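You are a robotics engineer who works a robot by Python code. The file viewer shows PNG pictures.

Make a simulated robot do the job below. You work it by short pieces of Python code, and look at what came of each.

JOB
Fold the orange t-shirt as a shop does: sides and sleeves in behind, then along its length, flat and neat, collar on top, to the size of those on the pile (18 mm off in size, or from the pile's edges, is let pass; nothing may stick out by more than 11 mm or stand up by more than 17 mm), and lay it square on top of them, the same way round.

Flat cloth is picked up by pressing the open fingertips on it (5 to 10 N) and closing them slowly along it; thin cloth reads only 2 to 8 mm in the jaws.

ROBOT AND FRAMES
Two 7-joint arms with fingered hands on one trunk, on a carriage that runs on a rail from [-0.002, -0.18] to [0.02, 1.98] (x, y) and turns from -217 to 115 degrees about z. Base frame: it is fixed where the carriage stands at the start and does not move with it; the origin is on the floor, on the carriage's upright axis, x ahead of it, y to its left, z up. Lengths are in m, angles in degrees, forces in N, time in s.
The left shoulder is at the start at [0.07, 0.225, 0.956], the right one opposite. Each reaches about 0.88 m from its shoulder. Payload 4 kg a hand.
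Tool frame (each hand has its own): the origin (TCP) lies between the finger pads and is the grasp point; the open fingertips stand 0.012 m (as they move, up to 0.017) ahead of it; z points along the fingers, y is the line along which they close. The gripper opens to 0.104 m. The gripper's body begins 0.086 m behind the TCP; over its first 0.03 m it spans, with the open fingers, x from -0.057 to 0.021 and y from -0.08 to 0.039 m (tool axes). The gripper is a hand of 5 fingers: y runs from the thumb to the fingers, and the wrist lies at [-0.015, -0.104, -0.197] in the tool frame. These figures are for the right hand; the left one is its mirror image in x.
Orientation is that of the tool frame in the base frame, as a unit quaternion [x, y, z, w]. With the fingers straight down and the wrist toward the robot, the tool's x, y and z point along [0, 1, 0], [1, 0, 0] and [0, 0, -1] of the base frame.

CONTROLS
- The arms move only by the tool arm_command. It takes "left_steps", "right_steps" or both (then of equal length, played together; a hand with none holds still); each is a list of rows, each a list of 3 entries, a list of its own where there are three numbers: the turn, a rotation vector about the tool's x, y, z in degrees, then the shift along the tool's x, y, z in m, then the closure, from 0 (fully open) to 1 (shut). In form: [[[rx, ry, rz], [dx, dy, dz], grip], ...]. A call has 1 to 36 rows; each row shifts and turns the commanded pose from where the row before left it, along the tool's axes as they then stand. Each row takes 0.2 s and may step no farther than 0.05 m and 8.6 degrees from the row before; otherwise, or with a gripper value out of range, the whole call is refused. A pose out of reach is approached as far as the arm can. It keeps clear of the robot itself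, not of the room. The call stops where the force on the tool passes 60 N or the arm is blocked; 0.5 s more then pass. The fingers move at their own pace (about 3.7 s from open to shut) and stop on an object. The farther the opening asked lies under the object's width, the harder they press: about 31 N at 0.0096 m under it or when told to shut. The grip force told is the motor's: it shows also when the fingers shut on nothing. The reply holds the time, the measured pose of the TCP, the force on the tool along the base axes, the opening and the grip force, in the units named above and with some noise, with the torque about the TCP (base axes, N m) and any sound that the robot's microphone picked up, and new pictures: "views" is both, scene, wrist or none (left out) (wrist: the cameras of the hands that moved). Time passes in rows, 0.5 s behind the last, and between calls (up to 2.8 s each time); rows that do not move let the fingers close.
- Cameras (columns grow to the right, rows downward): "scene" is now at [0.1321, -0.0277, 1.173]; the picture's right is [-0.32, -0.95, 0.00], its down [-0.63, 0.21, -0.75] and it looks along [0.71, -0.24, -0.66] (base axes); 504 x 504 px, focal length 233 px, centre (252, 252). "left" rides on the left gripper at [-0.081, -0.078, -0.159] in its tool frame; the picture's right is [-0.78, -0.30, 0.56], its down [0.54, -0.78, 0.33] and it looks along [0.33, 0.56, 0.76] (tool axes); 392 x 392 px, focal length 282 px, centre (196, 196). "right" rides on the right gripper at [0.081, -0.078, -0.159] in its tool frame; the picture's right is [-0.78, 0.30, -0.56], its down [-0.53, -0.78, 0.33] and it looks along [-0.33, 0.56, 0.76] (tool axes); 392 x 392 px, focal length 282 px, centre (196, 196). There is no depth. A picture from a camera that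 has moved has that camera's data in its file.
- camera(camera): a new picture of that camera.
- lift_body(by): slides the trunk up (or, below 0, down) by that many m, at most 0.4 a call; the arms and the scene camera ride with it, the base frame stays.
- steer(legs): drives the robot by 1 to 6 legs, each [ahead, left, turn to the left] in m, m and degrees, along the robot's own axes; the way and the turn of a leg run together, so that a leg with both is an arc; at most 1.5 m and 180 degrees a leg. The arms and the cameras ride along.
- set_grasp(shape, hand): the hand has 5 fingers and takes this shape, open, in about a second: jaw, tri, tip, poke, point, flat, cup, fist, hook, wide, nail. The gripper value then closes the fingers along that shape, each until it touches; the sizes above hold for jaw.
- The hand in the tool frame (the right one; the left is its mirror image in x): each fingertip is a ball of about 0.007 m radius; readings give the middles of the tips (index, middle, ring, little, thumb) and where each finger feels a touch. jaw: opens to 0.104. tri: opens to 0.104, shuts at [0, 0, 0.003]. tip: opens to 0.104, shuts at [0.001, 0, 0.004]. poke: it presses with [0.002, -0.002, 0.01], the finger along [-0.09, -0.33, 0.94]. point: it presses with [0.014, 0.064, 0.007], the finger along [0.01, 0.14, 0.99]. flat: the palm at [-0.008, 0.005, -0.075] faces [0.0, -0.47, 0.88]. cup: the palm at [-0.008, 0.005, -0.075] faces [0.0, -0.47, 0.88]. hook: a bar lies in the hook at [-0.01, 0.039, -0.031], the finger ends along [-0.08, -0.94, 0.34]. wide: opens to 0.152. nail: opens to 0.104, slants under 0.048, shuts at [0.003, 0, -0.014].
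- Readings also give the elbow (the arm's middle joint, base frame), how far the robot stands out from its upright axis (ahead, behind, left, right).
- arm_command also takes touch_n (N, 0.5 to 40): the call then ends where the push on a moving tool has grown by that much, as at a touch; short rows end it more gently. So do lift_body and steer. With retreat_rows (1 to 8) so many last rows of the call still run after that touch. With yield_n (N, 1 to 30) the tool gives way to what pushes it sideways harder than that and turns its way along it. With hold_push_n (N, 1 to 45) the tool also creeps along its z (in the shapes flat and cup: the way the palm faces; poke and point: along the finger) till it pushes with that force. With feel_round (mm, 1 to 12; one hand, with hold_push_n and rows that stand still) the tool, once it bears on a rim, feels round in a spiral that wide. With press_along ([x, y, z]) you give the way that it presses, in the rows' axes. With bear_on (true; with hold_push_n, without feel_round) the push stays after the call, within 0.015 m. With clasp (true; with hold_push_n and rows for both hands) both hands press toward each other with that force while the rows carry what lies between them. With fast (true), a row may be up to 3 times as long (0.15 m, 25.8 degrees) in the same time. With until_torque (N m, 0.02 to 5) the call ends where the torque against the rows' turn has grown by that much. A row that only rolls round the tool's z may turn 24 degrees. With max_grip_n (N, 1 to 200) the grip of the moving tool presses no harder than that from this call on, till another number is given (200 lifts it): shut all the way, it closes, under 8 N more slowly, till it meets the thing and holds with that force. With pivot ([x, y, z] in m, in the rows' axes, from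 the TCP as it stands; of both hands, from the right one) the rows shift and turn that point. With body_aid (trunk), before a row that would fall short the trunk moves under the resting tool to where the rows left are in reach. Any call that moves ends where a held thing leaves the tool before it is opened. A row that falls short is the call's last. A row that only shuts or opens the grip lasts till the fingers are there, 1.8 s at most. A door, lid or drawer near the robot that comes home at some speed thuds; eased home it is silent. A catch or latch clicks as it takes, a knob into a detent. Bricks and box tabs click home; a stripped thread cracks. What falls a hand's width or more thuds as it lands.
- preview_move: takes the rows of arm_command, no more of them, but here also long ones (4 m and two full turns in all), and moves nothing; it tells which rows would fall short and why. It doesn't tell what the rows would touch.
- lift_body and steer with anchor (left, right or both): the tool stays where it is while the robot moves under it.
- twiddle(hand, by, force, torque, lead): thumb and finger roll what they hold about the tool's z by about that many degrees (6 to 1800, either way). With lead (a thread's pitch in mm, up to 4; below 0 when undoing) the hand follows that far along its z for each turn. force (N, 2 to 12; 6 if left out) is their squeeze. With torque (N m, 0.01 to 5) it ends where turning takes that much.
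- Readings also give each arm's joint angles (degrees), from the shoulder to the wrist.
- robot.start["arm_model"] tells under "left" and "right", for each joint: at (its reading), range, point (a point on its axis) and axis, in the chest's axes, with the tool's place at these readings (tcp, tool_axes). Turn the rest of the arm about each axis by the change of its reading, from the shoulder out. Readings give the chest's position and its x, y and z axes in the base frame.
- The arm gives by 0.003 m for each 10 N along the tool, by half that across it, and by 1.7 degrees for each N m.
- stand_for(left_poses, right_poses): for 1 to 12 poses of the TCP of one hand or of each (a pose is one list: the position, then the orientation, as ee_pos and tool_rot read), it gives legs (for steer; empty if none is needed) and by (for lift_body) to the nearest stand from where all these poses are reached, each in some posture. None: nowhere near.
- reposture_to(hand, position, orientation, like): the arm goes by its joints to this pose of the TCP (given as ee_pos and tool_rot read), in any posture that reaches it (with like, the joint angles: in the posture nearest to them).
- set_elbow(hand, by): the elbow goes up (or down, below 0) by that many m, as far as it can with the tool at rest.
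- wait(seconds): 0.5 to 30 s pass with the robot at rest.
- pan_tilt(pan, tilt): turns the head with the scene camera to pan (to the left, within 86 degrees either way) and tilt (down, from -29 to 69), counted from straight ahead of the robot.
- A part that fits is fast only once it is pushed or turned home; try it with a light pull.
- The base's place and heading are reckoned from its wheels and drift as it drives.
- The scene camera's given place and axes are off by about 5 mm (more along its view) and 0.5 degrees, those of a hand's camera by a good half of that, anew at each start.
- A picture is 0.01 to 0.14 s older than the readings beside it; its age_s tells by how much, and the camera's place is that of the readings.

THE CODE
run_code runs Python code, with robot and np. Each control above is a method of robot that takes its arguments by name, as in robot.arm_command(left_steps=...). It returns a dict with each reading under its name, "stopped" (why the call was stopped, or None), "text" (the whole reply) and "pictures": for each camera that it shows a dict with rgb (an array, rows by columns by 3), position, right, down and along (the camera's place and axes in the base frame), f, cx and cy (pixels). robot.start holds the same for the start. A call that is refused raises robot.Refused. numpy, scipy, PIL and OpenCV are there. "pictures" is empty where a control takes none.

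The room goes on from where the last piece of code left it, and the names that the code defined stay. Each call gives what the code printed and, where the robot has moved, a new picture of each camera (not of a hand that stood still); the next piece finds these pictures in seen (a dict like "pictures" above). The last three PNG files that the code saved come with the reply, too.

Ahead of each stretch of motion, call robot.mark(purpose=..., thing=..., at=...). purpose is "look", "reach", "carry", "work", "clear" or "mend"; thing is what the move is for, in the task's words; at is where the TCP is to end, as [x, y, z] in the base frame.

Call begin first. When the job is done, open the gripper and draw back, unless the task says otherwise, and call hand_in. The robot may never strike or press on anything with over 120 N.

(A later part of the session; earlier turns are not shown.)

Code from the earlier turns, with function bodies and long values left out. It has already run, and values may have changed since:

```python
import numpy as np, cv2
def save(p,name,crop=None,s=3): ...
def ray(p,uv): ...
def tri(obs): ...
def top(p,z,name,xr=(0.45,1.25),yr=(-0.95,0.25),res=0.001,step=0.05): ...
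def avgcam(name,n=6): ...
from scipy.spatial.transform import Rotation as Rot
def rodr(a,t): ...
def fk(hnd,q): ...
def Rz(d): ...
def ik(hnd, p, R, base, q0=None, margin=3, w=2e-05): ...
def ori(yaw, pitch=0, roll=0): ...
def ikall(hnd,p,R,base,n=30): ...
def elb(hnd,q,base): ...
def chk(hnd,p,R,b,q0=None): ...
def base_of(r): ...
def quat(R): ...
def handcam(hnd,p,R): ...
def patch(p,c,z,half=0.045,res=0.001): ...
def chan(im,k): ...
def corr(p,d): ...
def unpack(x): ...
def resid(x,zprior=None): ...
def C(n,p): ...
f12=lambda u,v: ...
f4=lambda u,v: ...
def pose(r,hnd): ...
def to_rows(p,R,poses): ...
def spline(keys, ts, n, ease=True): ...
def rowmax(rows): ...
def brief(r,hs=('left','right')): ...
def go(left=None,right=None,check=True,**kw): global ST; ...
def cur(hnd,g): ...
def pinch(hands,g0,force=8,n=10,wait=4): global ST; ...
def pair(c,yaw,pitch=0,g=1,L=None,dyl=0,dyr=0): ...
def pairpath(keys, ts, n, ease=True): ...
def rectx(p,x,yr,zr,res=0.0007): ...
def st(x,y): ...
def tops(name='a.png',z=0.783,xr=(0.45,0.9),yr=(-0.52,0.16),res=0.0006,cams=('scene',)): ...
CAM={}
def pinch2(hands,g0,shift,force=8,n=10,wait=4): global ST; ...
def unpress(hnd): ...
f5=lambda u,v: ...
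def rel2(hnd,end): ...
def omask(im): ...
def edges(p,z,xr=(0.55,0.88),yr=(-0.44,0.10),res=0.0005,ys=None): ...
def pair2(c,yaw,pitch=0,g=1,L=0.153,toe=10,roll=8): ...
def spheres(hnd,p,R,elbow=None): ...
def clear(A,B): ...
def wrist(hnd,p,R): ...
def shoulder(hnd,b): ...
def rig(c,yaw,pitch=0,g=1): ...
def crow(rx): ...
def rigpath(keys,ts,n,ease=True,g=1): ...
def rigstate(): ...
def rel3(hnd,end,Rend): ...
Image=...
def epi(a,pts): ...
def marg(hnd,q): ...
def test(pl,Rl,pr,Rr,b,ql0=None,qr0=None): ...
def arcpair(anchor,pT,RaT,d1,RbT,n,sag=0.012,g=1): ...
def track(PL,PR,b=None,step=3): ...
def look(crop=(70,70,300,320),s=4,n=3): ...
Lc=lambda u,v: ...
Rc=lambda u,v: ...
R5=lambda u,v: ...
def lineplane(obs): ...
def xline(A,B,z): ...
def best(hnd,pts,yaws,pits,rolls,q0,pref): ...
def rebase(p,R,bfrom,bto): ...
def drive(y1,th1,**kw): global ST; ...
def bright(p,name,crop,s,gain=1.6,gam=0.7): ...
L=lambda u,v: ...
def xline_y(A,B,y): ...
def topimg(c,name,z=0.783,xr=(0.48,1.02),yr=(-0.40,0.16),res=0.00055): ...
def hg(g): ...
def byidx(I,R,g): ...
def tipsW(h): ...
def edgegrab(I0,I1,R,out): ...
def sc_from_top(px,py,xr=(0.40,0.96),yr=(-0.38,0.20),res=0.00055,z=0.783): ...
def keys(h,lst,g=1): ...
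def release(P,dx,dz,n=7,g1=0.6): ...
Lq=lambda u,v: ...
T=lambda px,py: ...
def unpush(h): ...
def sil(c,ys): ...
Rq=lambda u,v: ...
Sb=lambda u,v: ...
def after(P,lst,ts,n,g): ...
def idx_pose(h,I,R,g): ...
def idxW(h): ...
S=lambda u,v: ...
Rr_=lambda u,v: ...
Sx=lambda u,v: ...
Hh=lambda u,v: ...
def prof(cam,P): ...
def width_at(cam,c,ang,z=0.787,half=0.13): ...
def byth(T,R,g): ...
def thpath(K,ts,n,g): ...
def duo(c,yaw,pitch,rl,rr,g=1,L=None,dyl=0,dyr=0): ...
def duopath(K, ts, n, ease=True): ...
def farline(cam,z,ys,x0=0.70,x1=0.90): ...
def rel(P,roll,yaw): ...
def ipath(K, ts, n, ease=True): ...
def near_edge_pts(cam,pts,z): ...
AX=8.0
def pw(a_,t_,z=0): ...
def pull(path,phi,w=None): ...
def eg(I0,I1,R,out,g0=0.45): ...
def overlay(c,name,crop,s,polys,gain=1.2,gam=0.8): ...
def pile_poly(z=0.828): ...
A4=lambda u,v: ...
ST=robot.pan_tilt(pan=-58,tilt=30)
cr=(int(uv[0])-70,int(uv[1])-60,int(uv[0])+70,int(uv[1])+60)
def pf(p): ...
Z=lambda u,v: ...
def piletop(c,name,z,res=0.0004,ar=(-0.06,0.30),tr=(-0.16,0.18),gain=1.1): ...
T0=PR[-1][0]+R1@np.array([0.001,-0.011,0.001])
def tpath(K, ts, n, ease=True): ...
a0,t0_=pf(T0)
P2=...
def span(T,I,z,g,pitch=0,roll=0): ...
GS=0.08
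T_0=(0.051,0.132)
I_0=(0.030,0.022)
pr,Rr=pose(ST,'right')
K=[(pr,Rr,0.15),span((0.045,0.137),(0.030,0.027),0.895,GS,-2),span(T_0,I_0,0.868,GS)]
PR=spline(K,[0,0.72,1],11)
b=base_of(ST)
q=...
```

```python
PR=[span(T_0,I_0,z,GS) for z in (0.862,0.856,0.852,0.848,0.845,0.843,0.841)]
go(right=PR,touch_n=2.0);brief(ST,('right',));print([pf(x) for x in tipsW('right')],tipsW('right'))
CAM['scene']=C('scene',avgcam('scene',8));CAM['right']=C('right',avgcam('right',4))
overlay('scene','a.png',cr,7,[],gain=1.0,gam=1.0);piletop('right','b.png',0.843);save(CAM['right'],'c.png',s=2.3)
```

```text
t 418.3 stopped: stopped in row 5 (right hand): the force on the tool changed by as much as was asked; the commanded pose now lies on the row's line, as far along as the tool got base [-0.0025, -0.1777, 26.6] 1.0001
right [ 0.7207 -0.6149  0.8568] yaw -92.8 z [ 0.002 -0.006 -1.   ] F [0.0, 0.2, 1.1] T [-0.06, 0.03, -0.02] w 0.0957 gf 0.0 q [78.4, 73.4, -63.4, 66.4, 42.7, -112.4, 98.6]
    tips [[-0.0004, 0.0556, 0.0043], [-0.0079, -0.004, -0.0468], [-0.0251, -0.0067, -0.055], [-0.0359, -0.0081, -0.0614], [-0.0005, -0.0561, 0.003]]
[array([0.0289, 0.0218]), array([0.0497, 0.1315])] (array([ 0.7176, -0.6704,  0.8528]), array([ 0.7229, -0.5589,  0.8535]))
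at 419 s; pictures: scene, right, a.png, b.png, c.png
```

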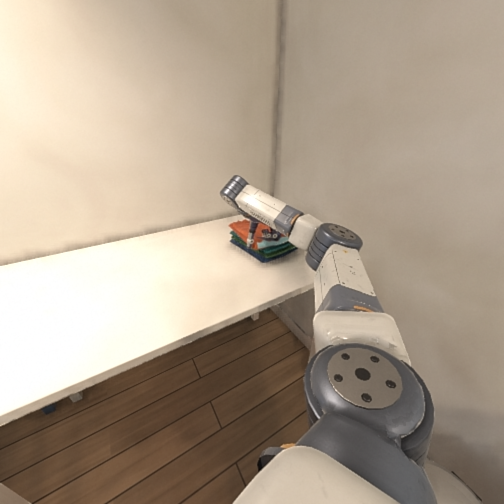

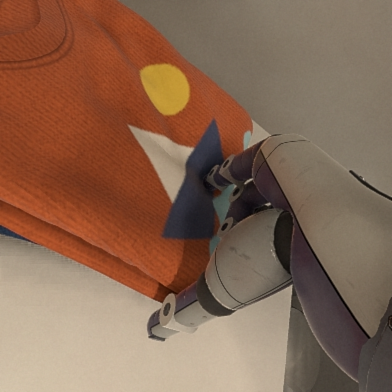

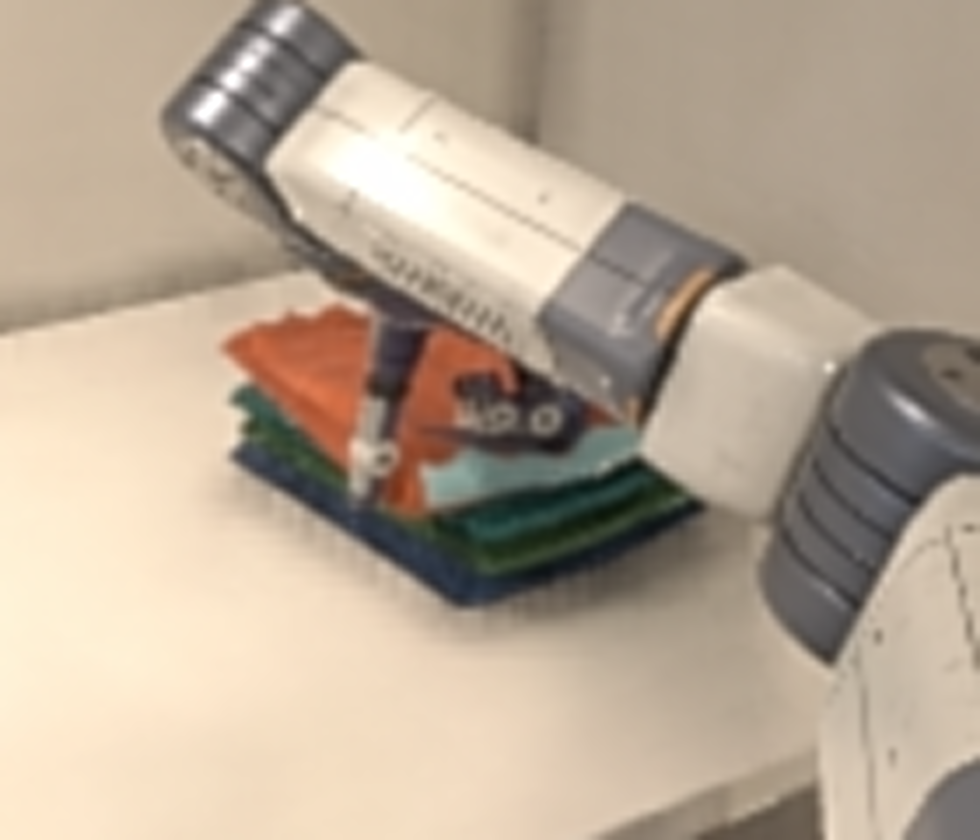

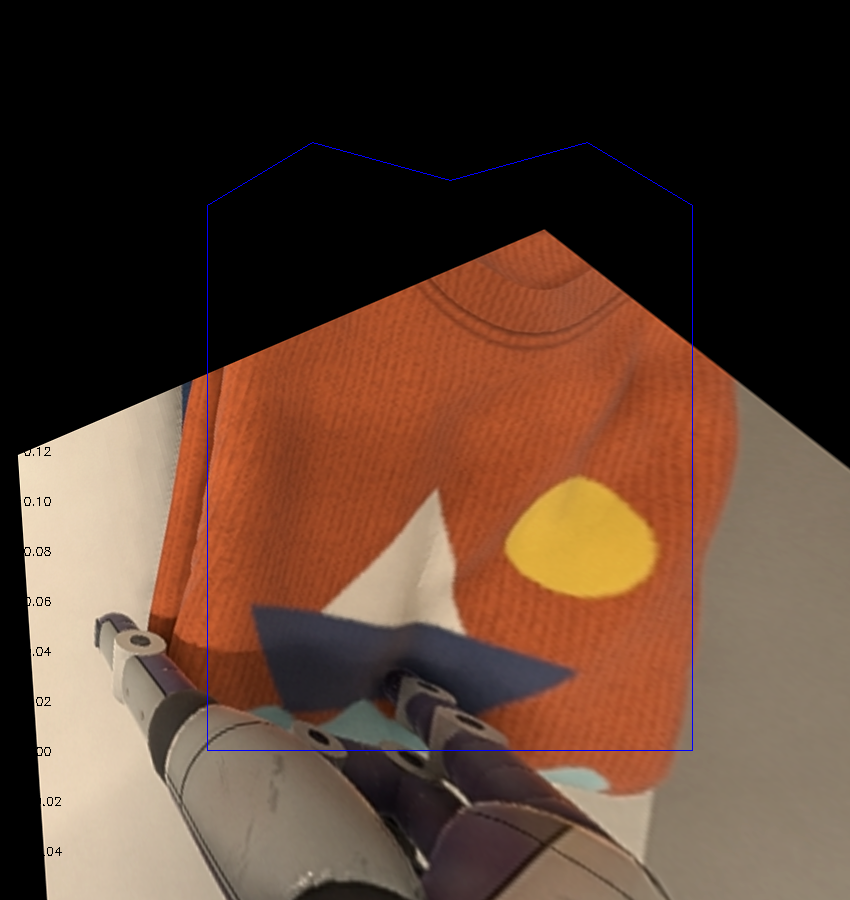

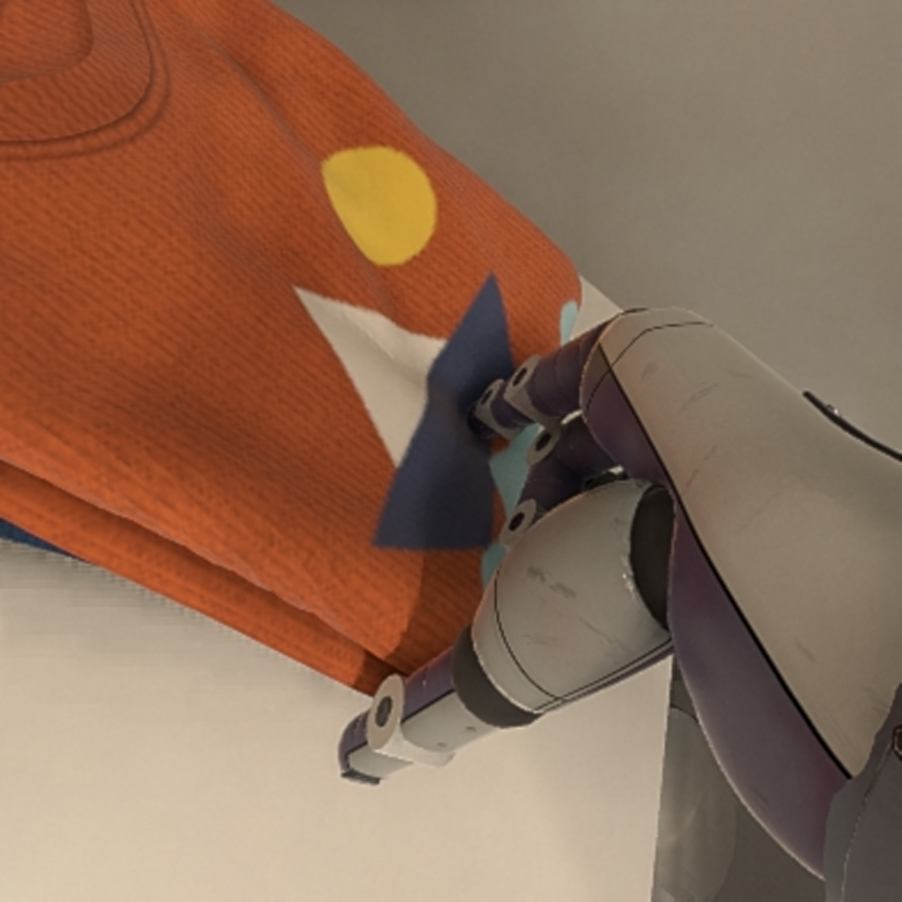

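```python
def span2(T,I,zT,zI,g,roll=0):
    T=pw(*T,zT);I=pw(*I,zI);d=I-T;yaw=np.degrees(np.arctan2(d[1],d[0]));R=ori(yaw,np.degrees(np.arcsin(d[2]/np.linalg.norm(d))),roll)
    return (I-R@np.array([0,0.0556,0.0043]),R,g)
PR=[]
for w in (0.06,0.18,0.34,0.52,0.70,0.85,0.95,1.0):
    T=np.array([0.0497,0.1315])*(1-w)+np.array([0.025,0.1035])*w;I=np.array([0.0289,0.0218])*(1-w)+np.array([0.0245,-0.008])*w
    PR.append(span2(T,I,0.853-0.007*min(1,3*w),0.8515,GS))
robot.mark(purpose='work',thing='folded orange t-shirt (square it on the pile)',at=PR[-1][0].round(3).tolist())
go(right=PR);brief(ST,('right',));print([pf(x) for x in tipsW('right')],tipsW('right'))
CAM['scene']=C('scene',avgcam('scene',8));CAM['right']=C('right',avgcam('right',4))
overlay('scene','a.png',cr,7,[],gain=1.0,gam=1.0);piletop('right','b.png',0.848);save(CAM['right'],'c.png',s=2.3);print(pf(CAM['right']['position']),CAM['right']['position'])
```

```text
t 421.3 stopped: None base [-0.0025, -0.1777, 26.6] 1.0001
right [ 0.7102 -0.6451  0.8533] yaw -82.3 z [ 0.003 -0.048 -0.999] F [0.2, 1.3, 1.4] T [-0.12, 0.03, -0.01] w 0.0954 gf 0.0 q [75.2, 80.7, -63.9, 73.4, 43.8, -104.8, 91.4]
    tips [[0.0009, 0.0537, 0.0035], [-0.0079, -0.004, -0.0468], [-0.0251, -0.0067, -0.055], [-0.0359, -0.0081, -0.0614], [-0.0005, -0.0561, 0.003]]
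[array([ 0.0257, -0.0059]), array([0.0249, 0.1037])] (array([ 0.7183, -0.6983,  0.8524]), array([ 0.7022, -0.5898,  0.8476]))
[0.1065 0.1397] [ 0.77804492 -0.54287801  1.00723908]
at 421 s; pictures: scene, right, a.png, b.png, c.png
```

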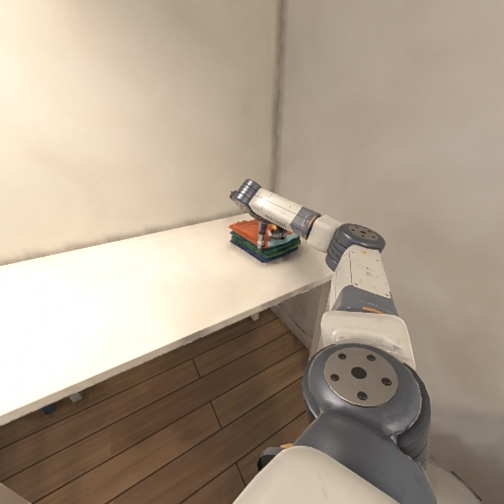

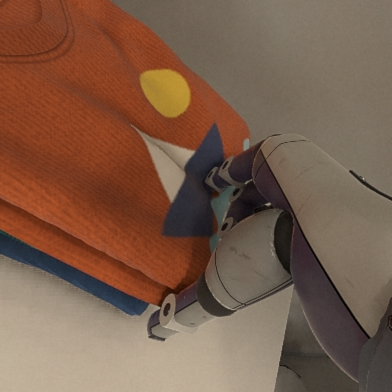

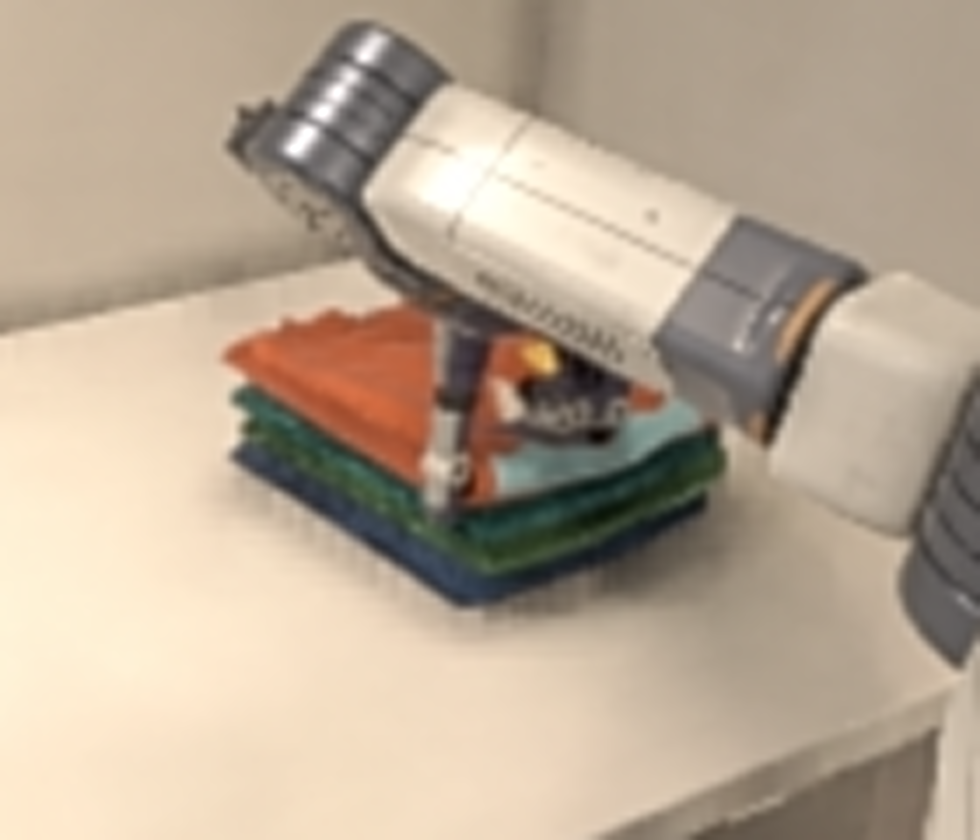

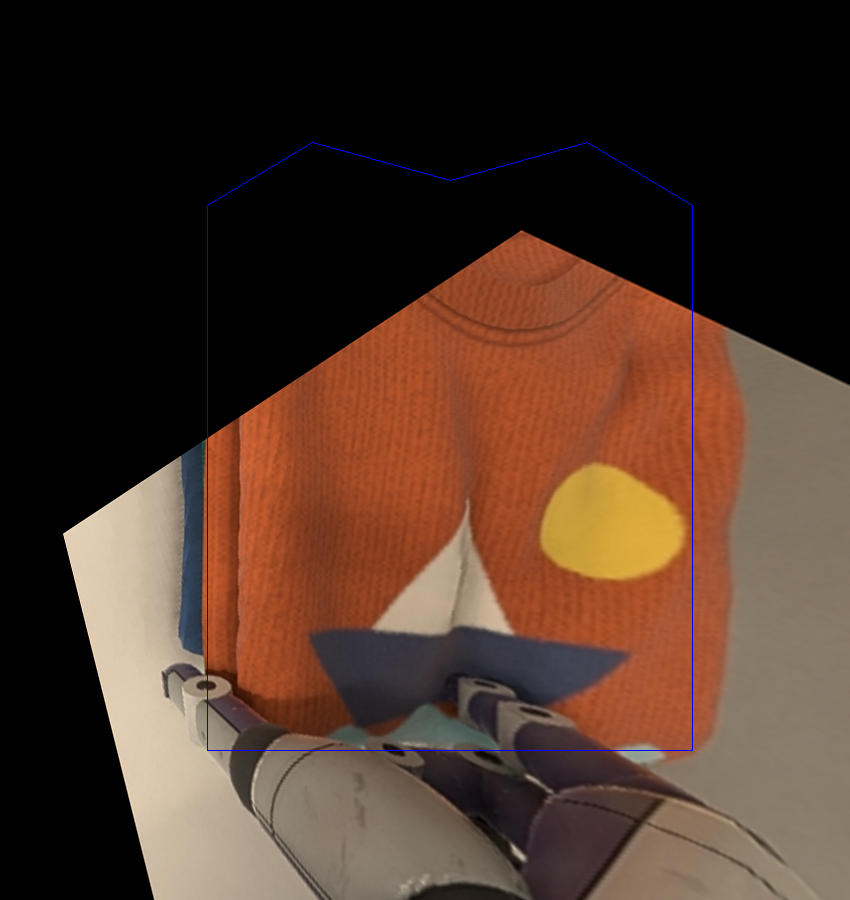

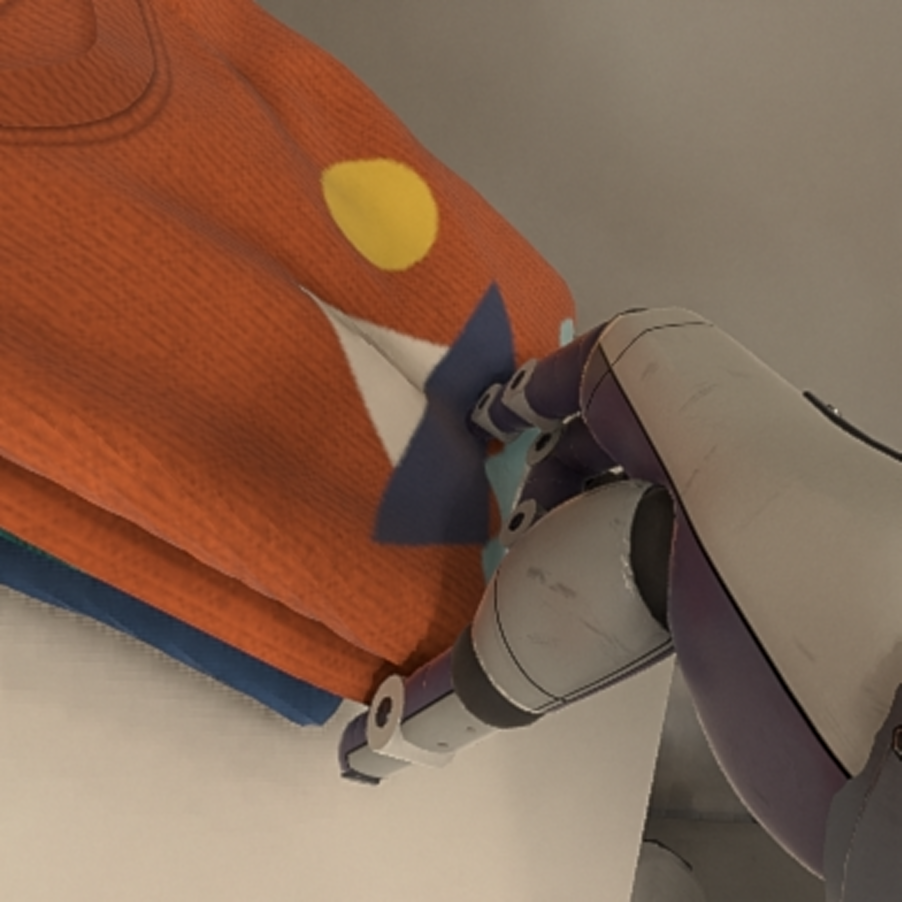

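```python
from matplotlib.path import Path as _P
```

```text
Traceback (most recent call last):
  File "code178", line 1, in <module>
    from matplotlib.path import Path as _P
ModuleNotFoundError: No module named 'matplotlib'
at 421 s; pictures: none, as the robot has not moved
```

```python
hm=np.zeros((392,392),np.uint8);cv2.fillPoly(hm,[np.array([(195,180),(265,128),(310,130),(391,190),(391,391),(330,391),(280,290),(200,335),(143,342),(143,305),(195,270),(215,215)],np.int32)],1)
pr,Rr=pose(ST,'right');cR=CAM['right'];Tc=Rr.T@(cR['position']-pr);Rc=Rr.T@np.c_[cR['right'],cR['down'],cR['along']]
def viewok(p,R,pts,m=6):
    o=p+R@Tc;M=R@Rc;V=(pts-o)@M;uv=196+282*V[:,:2]/V[:,2:]
    if (V[:,2]<0.02).any() or (uv<m).any() or (uv>391-m).any(): return False,o
    return not hm[uv[:,1].astype(int),uv[:,0].astype(int)].any(),o
pts=np.array([pw(a_,t_,0.845) for a_ in np.linspace(-0.01,0.255,7) for t_ in np.linspace(-0.11,0.11,7)])
res=[];b=base_of(ST)
for yw in (-80,-65,-50,-35,-20):
  for pt in (-25,-15,-5):
    for rl in (-25,-15,-5):
      R=ori(yw,pt,rl)
      for z in (0.95,0.98,1.01):
        for a_ in np.arange(-0.08,0.1,0.02):
          for t_ in np.arange(-0.12,0.08,0.02):
            p=pw(a_,t_,z);ok,o=viewok(p,R,pts)
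            if ok: res.append((np.linalg.norm(pf(o)-[0.09,0.0])+0.5*(z-0.95),yw,pt,rl,z,round(a_,2),round(t_,2),pf(o),round(o[2],3)))
res.sort(key=lambda x:x[0]);n=0
for r in res[:400:8]:
    q,e=ik('right',pw(r[5],r[6],r[4]),ori(*r[1:4]),b,ST['right_joint angles'])
    if e<1e-3: print(r,q.round());n+=1
    if n>12: break
```

```text
(np.float64(0.24302218194357134), -20, -5, -5, 1.01, np.float64(-0.08), np.float64(-0.02), array([-0.1107,  0.0714]), np.float64(1.182)) [ 92.  99. -48.  70.  70. -98.  12.]
at 421 s; pictures: none, as the robot has not moved
```

```python
def cover(p,R,pts,m=4):
    o=p+R@Tc;M=R@Rc;V=(pts-o)@M;uv=196+282*V[:,:2]/np.maximum(V[:,2:],0.01)
    ok=((uv>m)&(uv<391-m)).all(1);u2=np.clip(uv,0,391).astype(int);ok&=hm[u2[:,1],u2[:,0]]==0
    return ok.mean(),o
pts=np.array([pw(a_,t_,0.848) for a_ in np.linspace(-0.005,0.25,8) for t_ in np.linspace(-0.10,0.105,8)])
res=[]
for yw in (-65,-50,-35,-20,-5):
  for pt in (-20,-12,-4):
    for rl in (-25,-15,-5):
      R=ori(yw,pt,rl)
      for z in (0.95,0.98,1.0):
        for a_ in np.arange(-0.08,0.1,0.02):
          for t_ in np.arange(-0.12,0.1,0.02):
            p=pw(a_,t_,z);cv_,o=cover(p,R,pts)
            if cv_>0.92: res.append((round(float(np.linalg.norm(pf(o)-[0.10,0.0])+0.5*(z-0.95)+1.5*(1-cv_)),3),round(cv_,2),yw,pt,rl,z,round(float(a_),2),round(float(t_),2),pf(o),round(float(o[2]),3)))
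res.sort(key=lambda x:x[0]);n=0
for r in res[:300:3]:
    q,e=ik('right',pw(r[6],r[7],r[5]),ori(*r[2:5]),b,ST['right_joint angles'],margin=4)
    if e<1e-3: print(r,q.round());n+=1
    if n>12: break
```

```text
(0.182, np.float64(1.0), -5, -12, -5, 1.0, -0.02, -0.04, array([-0.0525,  0.0355]), 1.179) [ 117.   75.  -54.   28.   49. -101.  -21.]
(0.19, np.float64(0.95), -20, -12, -5, 1.0, 0.04, -0.02, array([0.0282, 0.0614]), 1.179) [120.  64. -61.  15.  45. -91.  -8.]
(0.192, np.float64(0.95), -35, -20, -5, 1.0, 0.0, 0.0, array([0.0282, 0.0643]), 1.184) [ 111.   73.  -57.   36.   45. -106.   15.]
(0.194, np.float64(0.98), -20, -12, -5, 1.0, -0.02, -0.02, array([-0.0318,  0.0614]), 1.179) [ 103.   81.  -49.   47.   54. -103.    3.]
(0.196, np.float64(0.95), -20, -12, -5, 0.98, 0.02, -0.02, array([0.0082, 0.0614]), 1.159) [106.  75. -53.  36.  52. -96.   0.]
(0.201, np.float64(0.94), -35, -20, -5, 1.0, 0.02, 0.0, array([0.0482, 0.0643]), 1.184) [ 117.   67.  -61.   24.   43. -102.   12.]
(0.203, np.float64(0.94), -20, -12, -5, 0.98, 0.04, -0.02, array([0.0282, 0.0614]), 1.159) [112.  69. -57.  24.  49. -92.  -4.]
(0.207, np.float64(0.97), -20, -12, -15, 0.98, -0.02, -0.04, array([-0.0441,  0.0143]), 1.168) [103.  82. -46.  38.  58. -98.   1.]
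(0.209, np.float64(0.97), -5, -12, -5, 1.0, 0.0, -0.04, array([-0.0325,  0.0355]), 1.179) [127.  66. -61.  10.  45. -94. -28.]
(0.213, np.float64(1.0), -20, -4, -5, 1.0, -0.04, -0.02, array([-0.0734,  0.0728]), 1.17) [ 91.  94. -48.  64.  67. -94.  11.]
(0.214, np.float64(1.0), -20, -4, -15, 1.0, -0.04, -0.04, array([-0.0867,  0.0264]), 1.179) [ 93.  93. -47.  54.  72. -93.   7.]
(0.215, np.float64(0.95), -20, -12, -15, 0.95, -0.02, -0.04, array([-0.0441,  0.0143]), 1.138) [ 91.  87. -47.  43.  70. -93.   4.]
(0.217, np.float64(0.97), -20, -12, -15, 1.0, -0.02, -0.04, array([-0.0441,  0.0143]), 1.188) [ 112.   79.  -49.   34.   52. -100.   -1.]
at 421 s; pictures: none, as the robot has not moved
```

```python
pr,Rr=pose(ST,'right')
K=[(pr,Rr,GS),(pr+[0,0.003,0.035],Rr,GS),(pw(-0.02,-0.035,0.98),ori(-20,-12,-12),GS)]
PR=spline(K,[0,0.27,1],15);print(rowmax(to_rows(pr,Rr,PR)))
robot.mark(purpose='clear',thing='folded orange t-shirt',at=PR[-1][0].round(3).tolist())
go(right=PR);brief(ST,('right',))
CAM['scene']=C('scene',avgcam('scene',12));CAM['right']=C('right',avgcam('right',8));VIEW1=dict(CAM)
overlay('scene','a.png',cr,7,[],gain=1.0,gam=1.0);piletop('right','b.png',0.85,res=0.00035,gain=1.25);save(CAM['right'],'c.png',s=2.3);print(pf(CAM['right']['position']),CAM['right']['position'])
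```

```text
(np.float64(7.3), np.float64(0.0161))
t 424.7 stopped: None base [-0.0025, -0.1777, 26.6] 1.0001
right [ 0.6781 -0.7343  0.9784] yaw -19.7 z [-0.124  0.272 -0.954] F [0.1, 0.0, 0.1] T [-0.02, 0.02, 0.02] w 0.0951 gf 0.0 q [98.2, 81.5, -42.8, 40.1, 56.8, -99.2, 1.1]
    tips [[-0.0001, 0.0546, 0.0024], [-0.0079, -0.004, -0.0468], [-0.0251, -0.0067, -0.055], [-0.0359, -0.0081, -0.0614], [-0.0005, -0.0561, 0.003]]
[-0.0371  0.0246] [ 0.65184149 -0.6768143   1.16396649]
at 425 s; pictures: scene, right, a.png, b.png, c.png
```

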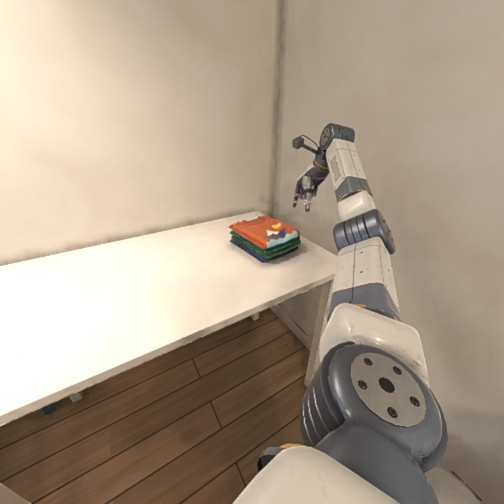

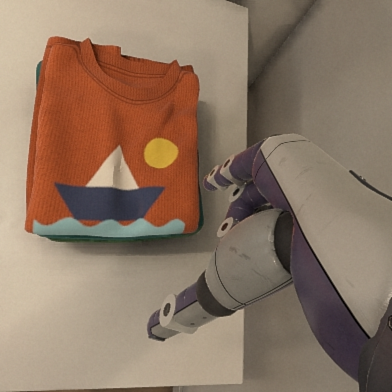

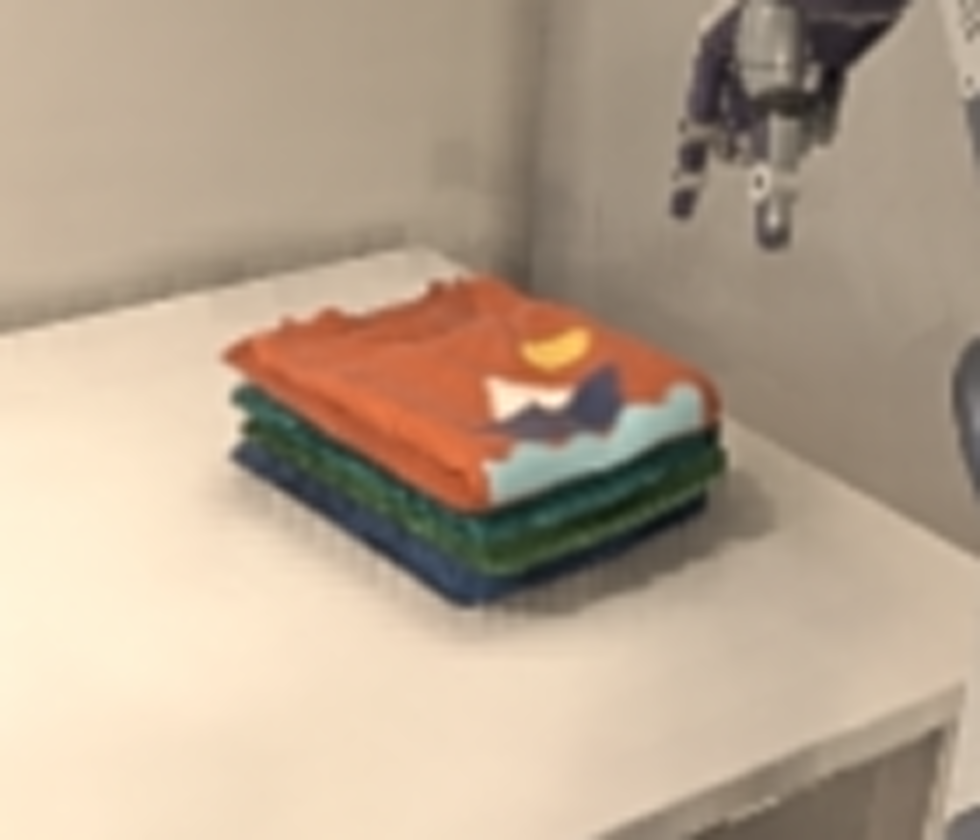

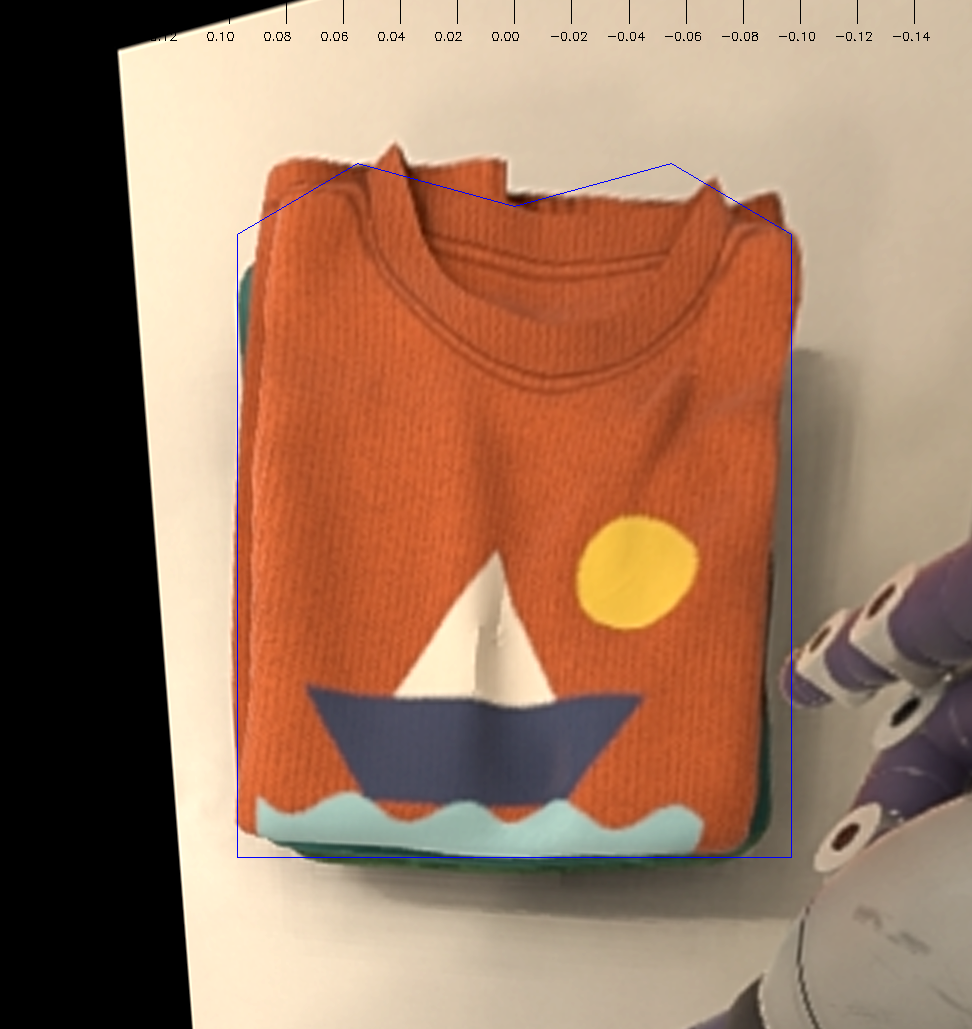

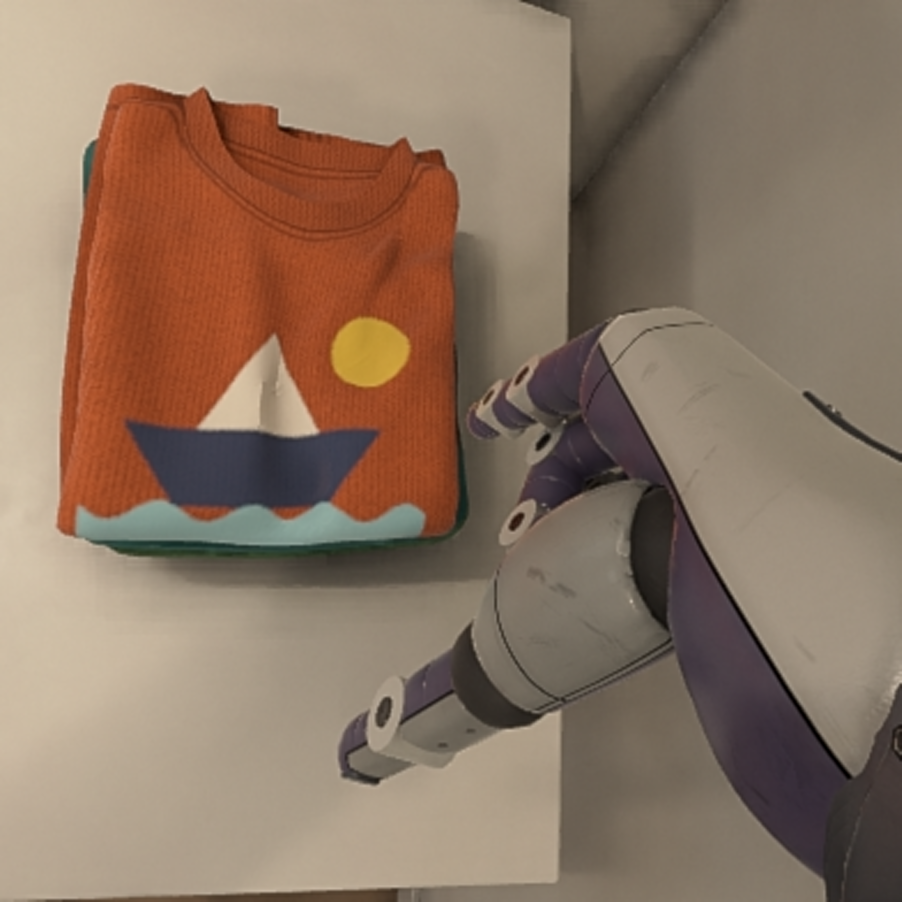

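```python
CAM['scene']=C('scene',avgcam('scene',20));VIEW1['scene']=CAM['scene']
cs=(222,208,308,268)
p=CAM['scene'];im=cv2.resize(p['rgb'][cs[1]:cs[3],cs[0]:cs[2]],None,fx=12,fy=12,interpolation=cv2.INTER_LANCZOS4);Image.fromarray(im).save('a.png')
bright(CAM['right'],'b.png',(15,25,215,250),4.5,1.35,0.9)
Z=lambda u,v:(cr[0]+(u+.5)/7-.5,cr[1]+(v+.5)/7-.5)
def T2(nm,s,r):
    X,e=tri([(CAM['scene'],Z(*s)),(CAM['right'],Hh(*r))]);print(nm,pf(X),X[2].round(4),np.round(e,4))
T2('sail apex',(487,378),(276,333));T2('hull R',(612,364),(380,430));T2('hull L',(468,431),(126,420));T2('sun',(556,348),(370,352));T2('wave L',(484,460),(76,504));T2('L tip',(288,316),(203,88));T2('R tip',(437,283),(405,138));T2('flap corner',(338,306),(277,107));T2('hem L',(224,354),(112,88));T2('wave R top',(682,385),(405,505))
```

```text
sail apex [0.1025 0.0062] 0.8602 [0.0008 0.0008]
hull R [ 0.0508 -0.0395] 0.8728 [0.0005 0.0005]
hull L [0.0524 0.0682] 0.8678 [0.0031 0.0031]
sun [ 0.0921 -0.0376] 0.8688 [0.0003 0.0003]
wave L [0.0177 0.0862] 0.8702 [0.0009 0.0009]
L tip [0.2377 0.0417] 0.863 [0.0001 0.0001]
R tip [ 0.2288 -0.067 ] 0.8592 [0.0008 0.0008]
flap corner [0.2368 0.0044] 0.8595 [0.0003 0.0003]
hem L [0.2404 0.0864] 0.8501 [0.0002 0.0002]
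wave R top [ 0.0134 -0.0513] 0.8703 [0.0015 0.0015]
at 425 s; pictures: a.png, b.png
```

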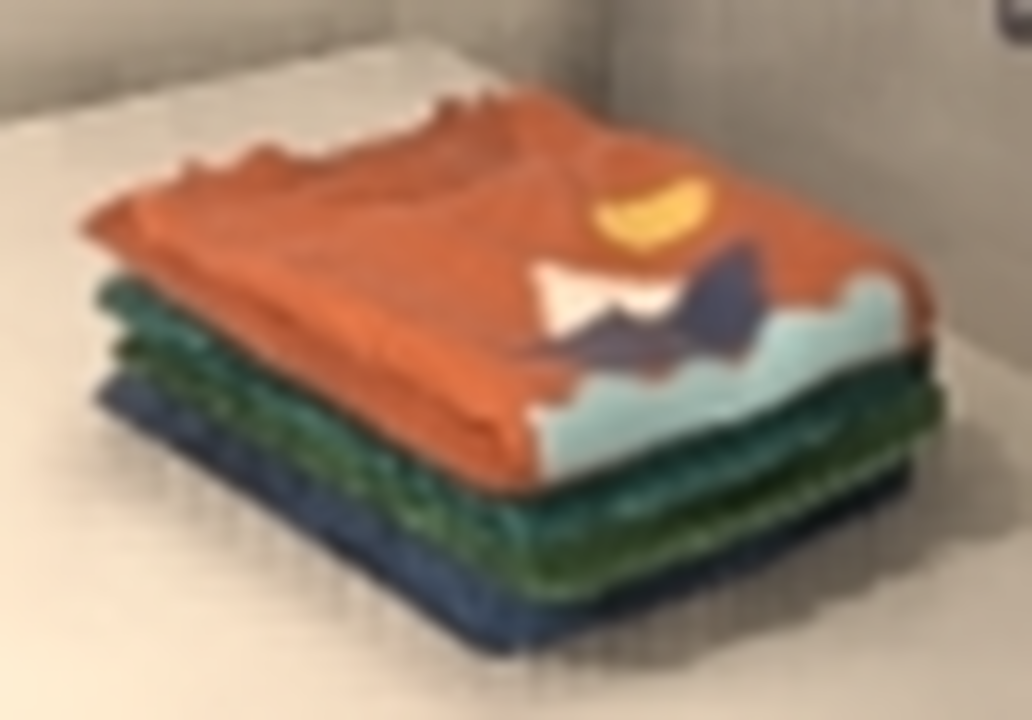

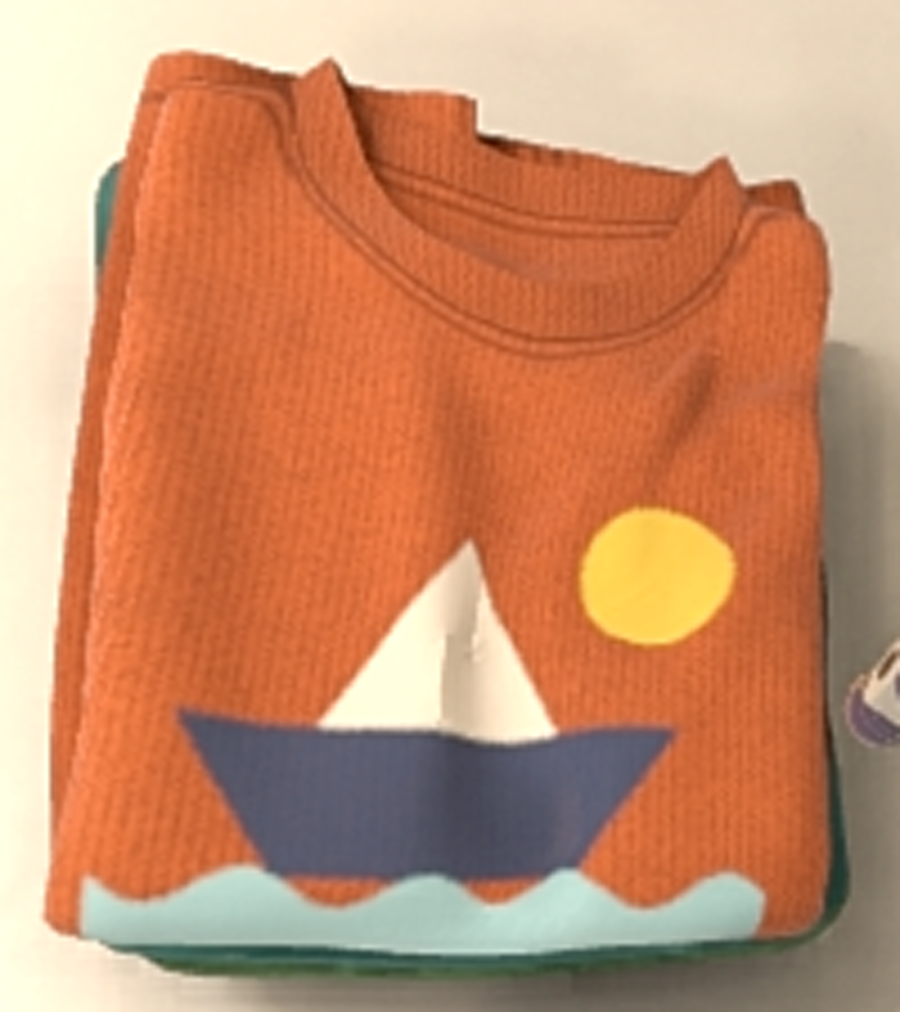

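```python
Z12=lambda u,v:(222+(u+.5)/12-.5,208+(v+.5)/12-.5)
nv=np.array([-np.sin(np.radians(AX)),np.cos(np.radians(AX)),0]);av=np.array([np.cos(np.radians(AX)),np.sin(np.radians(AX)),0])
def on_t(cam,uv,t_):
    o,d=ray(cam,uv);k=(pw(0,t_)-o)@nv/(d@nv);X=o+k*d;return float(pf(X)[0]),round(float(X[2]),4)
def on_a(cam,uv,a_):
    o,d=ray(cam,uv);k=(pw(a_,0)-o)@av/(d@av);X=o+k*d;return float(pf(X)[1]),round(float(X[2]),4)
sc=CAM['scene']
print('right silhouette',[on_t(sc,Z12(*p),-0.075) for p in [(545,90),(600,122),(660,128),(700,150),(790,195),(860,228),(900,262)]])
print('left bottom',[on_t(sc,Z12(*p),0.092) for p in [(130,268),(250,345),(380,425),(480,488)]])
print('teal left bottom',[on_t(sc,Z12(*p),0.095) for p in [(130,322),(250,400),(380,478),(480,540)]])
print('blue left bottom',[on_t(sc,Z12(*p),0.107) for p in [(130,425),(250,503),(380,592),(470,652)]])
print('near bottom',[on_a(sc,Z12(*p),0.008) for p in [(560,480),(700,430),(800,388),(900,350)]])
print('blue near bottom',[on_a(sc,Z12(*p),0.004) for p in [(560,640),(700,585),(800,545),(890,500)]])
```

```text
right silhouette [(0.1854, 0.8742), (0.157, 0.8708), (0.1278, 0.8776), (0.1086, 0.8757), (0.0673, 0.873), (0.0367, 0.8717), (0.0193, 0.8659)]
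left bottom [(0.2062, 0.8473), (0.1408, 0.8438), (0.0763, 0.8414), (0.0306, 0.8393)]
teal left bottom [(0.2035, 0.8294), (0.1376, 0.8264), (0.0727, 0.8257), (0.0269, 0.8245)]
blue left bottom [(0.1889, 0.8005), (0.1231, 0.7993), (0.0584, 0.7965), (0.0171, 0.7953)]
near bottom [(0.0816, 0.8479), (0.0244, 0.8445), (-0.0191, 0.8441), (-0.0654, 0.8422)]
blue near bottom [(0.0832, 0.7961), (0.0244, 0.7921), (-0.0206, 0.7893), (-0.0631, 0.7901)]
at 425 s; pictures: none, as the robot has not moved
```

```python
robot.mark(purpose='work',thing='folded orange t-shirt (pat it flat)',at=pw(0.045,0.0,0.87).round(3).tolist())
ST=robot.set_grasp(shape='flat',hand='right');brief(ST,('right',))
nrm=np.array([0,-0.47,0.88]);nrm/=np.linalg.norm(nrm);fw=np.array([0,nrm[2],-nrm[1]])
for t in ST['right_fingertips']+[[-0.008,0.005,-0.075],[-0.015,-0.104,-0.197],[0.081,-0.078,-0.159]]: print(t,'x',t[0],'fwd',round(np.dot(t,fw),4),'down',round(np.dot(t,nrm),4))
CAM['scene']=C('scene',avgcam('scene',6));CAM['right']=C('right',avgcam('right',3))
save(CAM['scene'],'a.png',crop=(260,110,380,240),s=7);save(CAM['right'],'c.png',s=2.3)
```

```text
t 425.6 stopped: None base [-0.0025, -0.1777, 26.6] 1.0001
right [ 0.6781 -0.7346  0.9784] yaw -19.9 z [-0.124  0.27  -0.955] F [0.3, 0.0, 0.1] T [-0.03, 0.04, 0.02] w 0.096 gf 0.1 q [98.0, 81.6, -42.9, 40.3, 56.8, -99.1, 1.4]
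    tips [[0.0121, 0.0959, -0.0239], [-0.0107, 0.1005, -0.013], [-0.0318, 0.0891, -0.0156], [-0.0564, 0.0655, -0.0278], [0.046, 0.0533, -0.0449]]
[0.0121, 0.0959, -0.0239] x 0.0121 fwd 0.0733 down -0.0663
[-0.0107, 0.1005, -0.013] x -0.0107 fwd 0.0825 down -0.0588
[-0.0318, 0.0891, -0.0156] x -0.0318 fwd 0.0712 down -0.0557
[-0.0564, 0.0655, -0.0278] x -0.0564 fwd 0.0447 down -0.0554
[0.046, 0.0533, -0.0449] x 0.046 fwd 0.0259 down -0.0647
[-0.008, 0.005, -0.075] x -0.008 fwd -0.0309 down -0.0685
[-0.015, -0.104, -0.197] x -0.015 fwd -0.1845 down -0.1248
[0.081, -0.078, -0.159] x 0.081 fwd -0.1437 down -0.1035
at 426 s; pictures: scene, a.png, c.png
```

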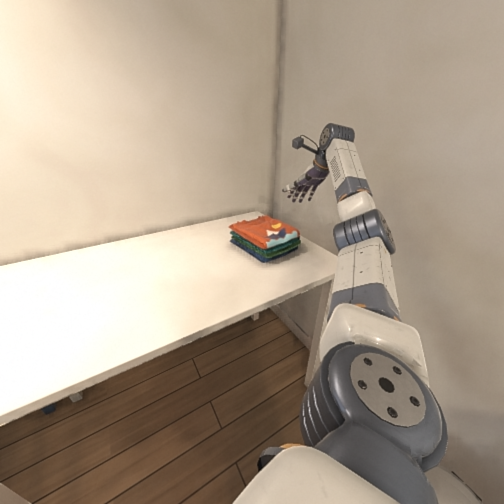

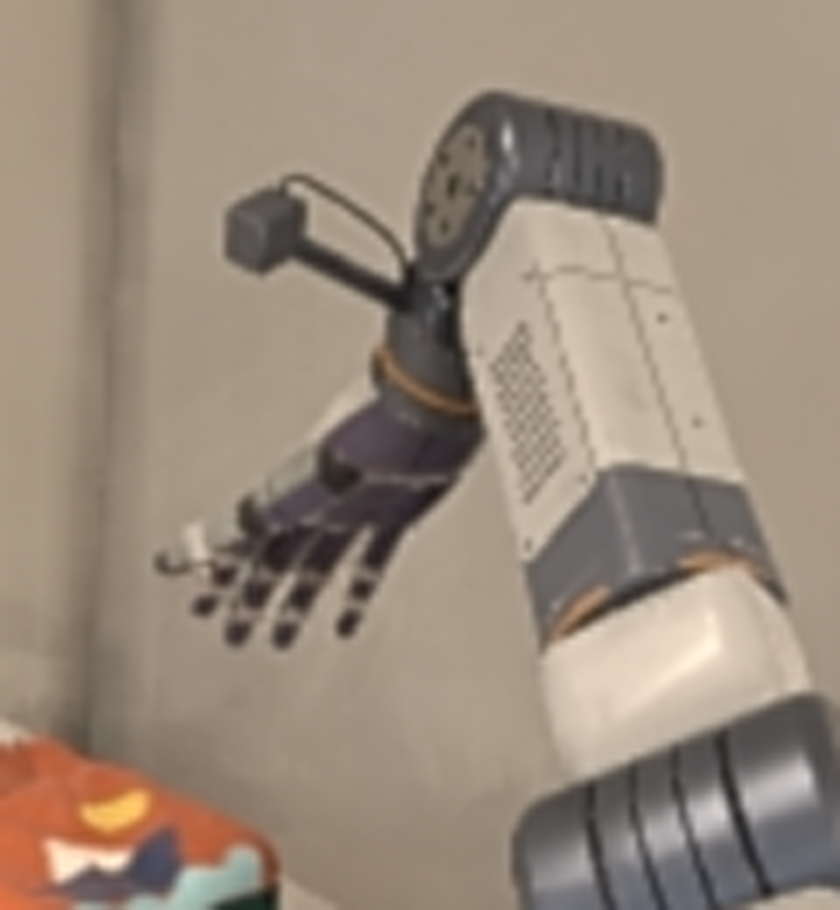

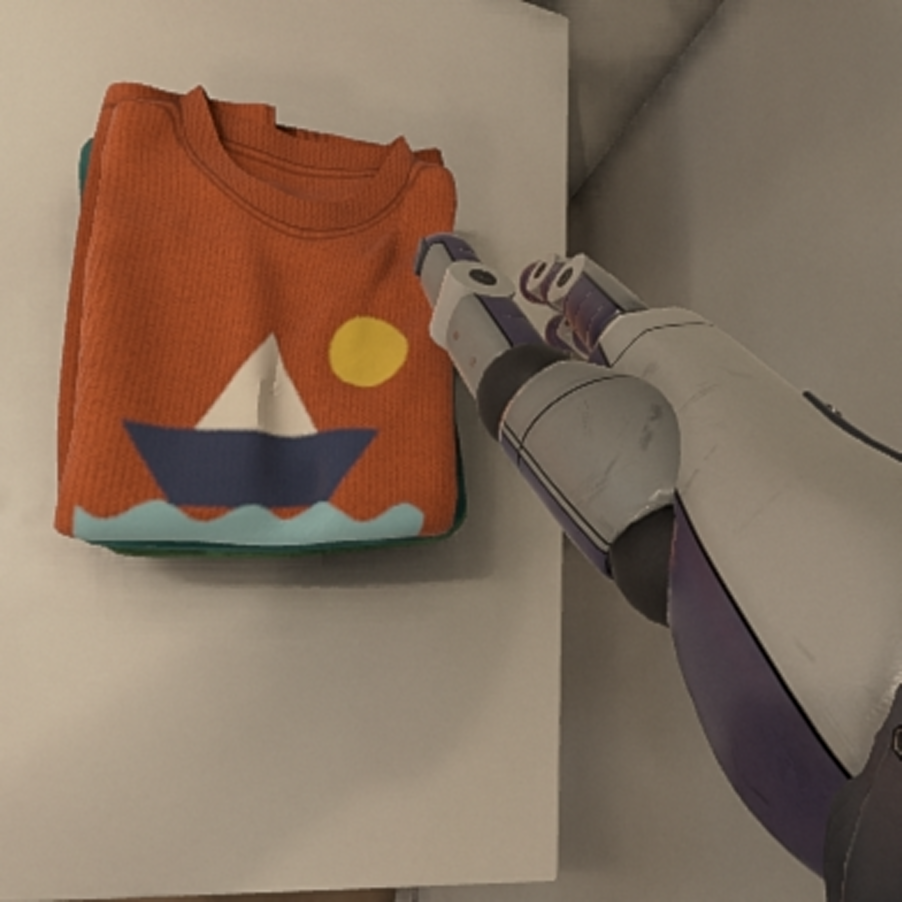

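```python
TIPS=np.array(ST['right_fingertips']);PALM=np.array([-0.008,0.005,-0.075])
def flatR(yaw,pitch=33,rho=-5): return Rz(yaw)@Rot.from_euler('x',rho,degrees=True).as_matrix()@ori(0,pitch)
def flatpose(a_,t_,z,yaw=6,pitch=33,rho=-5):
    R=flatR(yaw,pitch,rho);return (pw(a_,t_,z)-R@PALM,R,0.0)
def showflat(P):
    p,R,_=P
    for nm,t,r in list(zip('imrlt',TIPS,[0.007]*5))+[('palm',PALM,0),('wrist',[-0.015,-0.104,-0.197],0.045),('cam',[0.085,-0.084,-0.167],0.022)]:
        X=p+R@np.array(t);print(nm,pf(X),round(X[2]-r,4))
P=flatpose(0.055,-0.045,0.85);showflat(P)
b=base_of(ST)
for PP in (flatpose(0.055,-0.045,0.89),P,flatpose(0.055,0.05,0.85),flatpose(0.10,-0.045,0.855,6,30)):
    q,e=ik('right',PP[0],PP[1],b,ST['right_joint angles']);print(q.round(),round(e,4),elb('right',q,b).round(3))
```

```text
i [ 0.1597 -0.028 ] 0.8479
m [ 0.1687 -0.0517] 0.8433
r [ 0.157  -0.0726] 0.8411
l [ 0.1297 -0.0964] 0.8406
t [0.1137 0.0069] 0.8394
palm [ 0.055 -0.045] 0.85
wrist [-0.1029 -0.0427] 0.8484
cam [-0.0664  0.0544] 0.8485
[ 22.  52.  54.  58.  56. -61. -52.] 0.0 [ 0.364 -0.56   0.824]
[ 18.  51.  54.  56.  60. -56. -55.] 0.0 [ 0.353 -0.559  0.812]
[ 56. 100. -83.  80. 106.   5. -11.] 0.0002 [ 0.289 -0.663  1.023]
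[ 24.  61.  30.  42.  73. -47. -53.] 0.0 [ 0.369 -0.583  0.865]
at 426 s; pictures: none, as the robot has not moved
```

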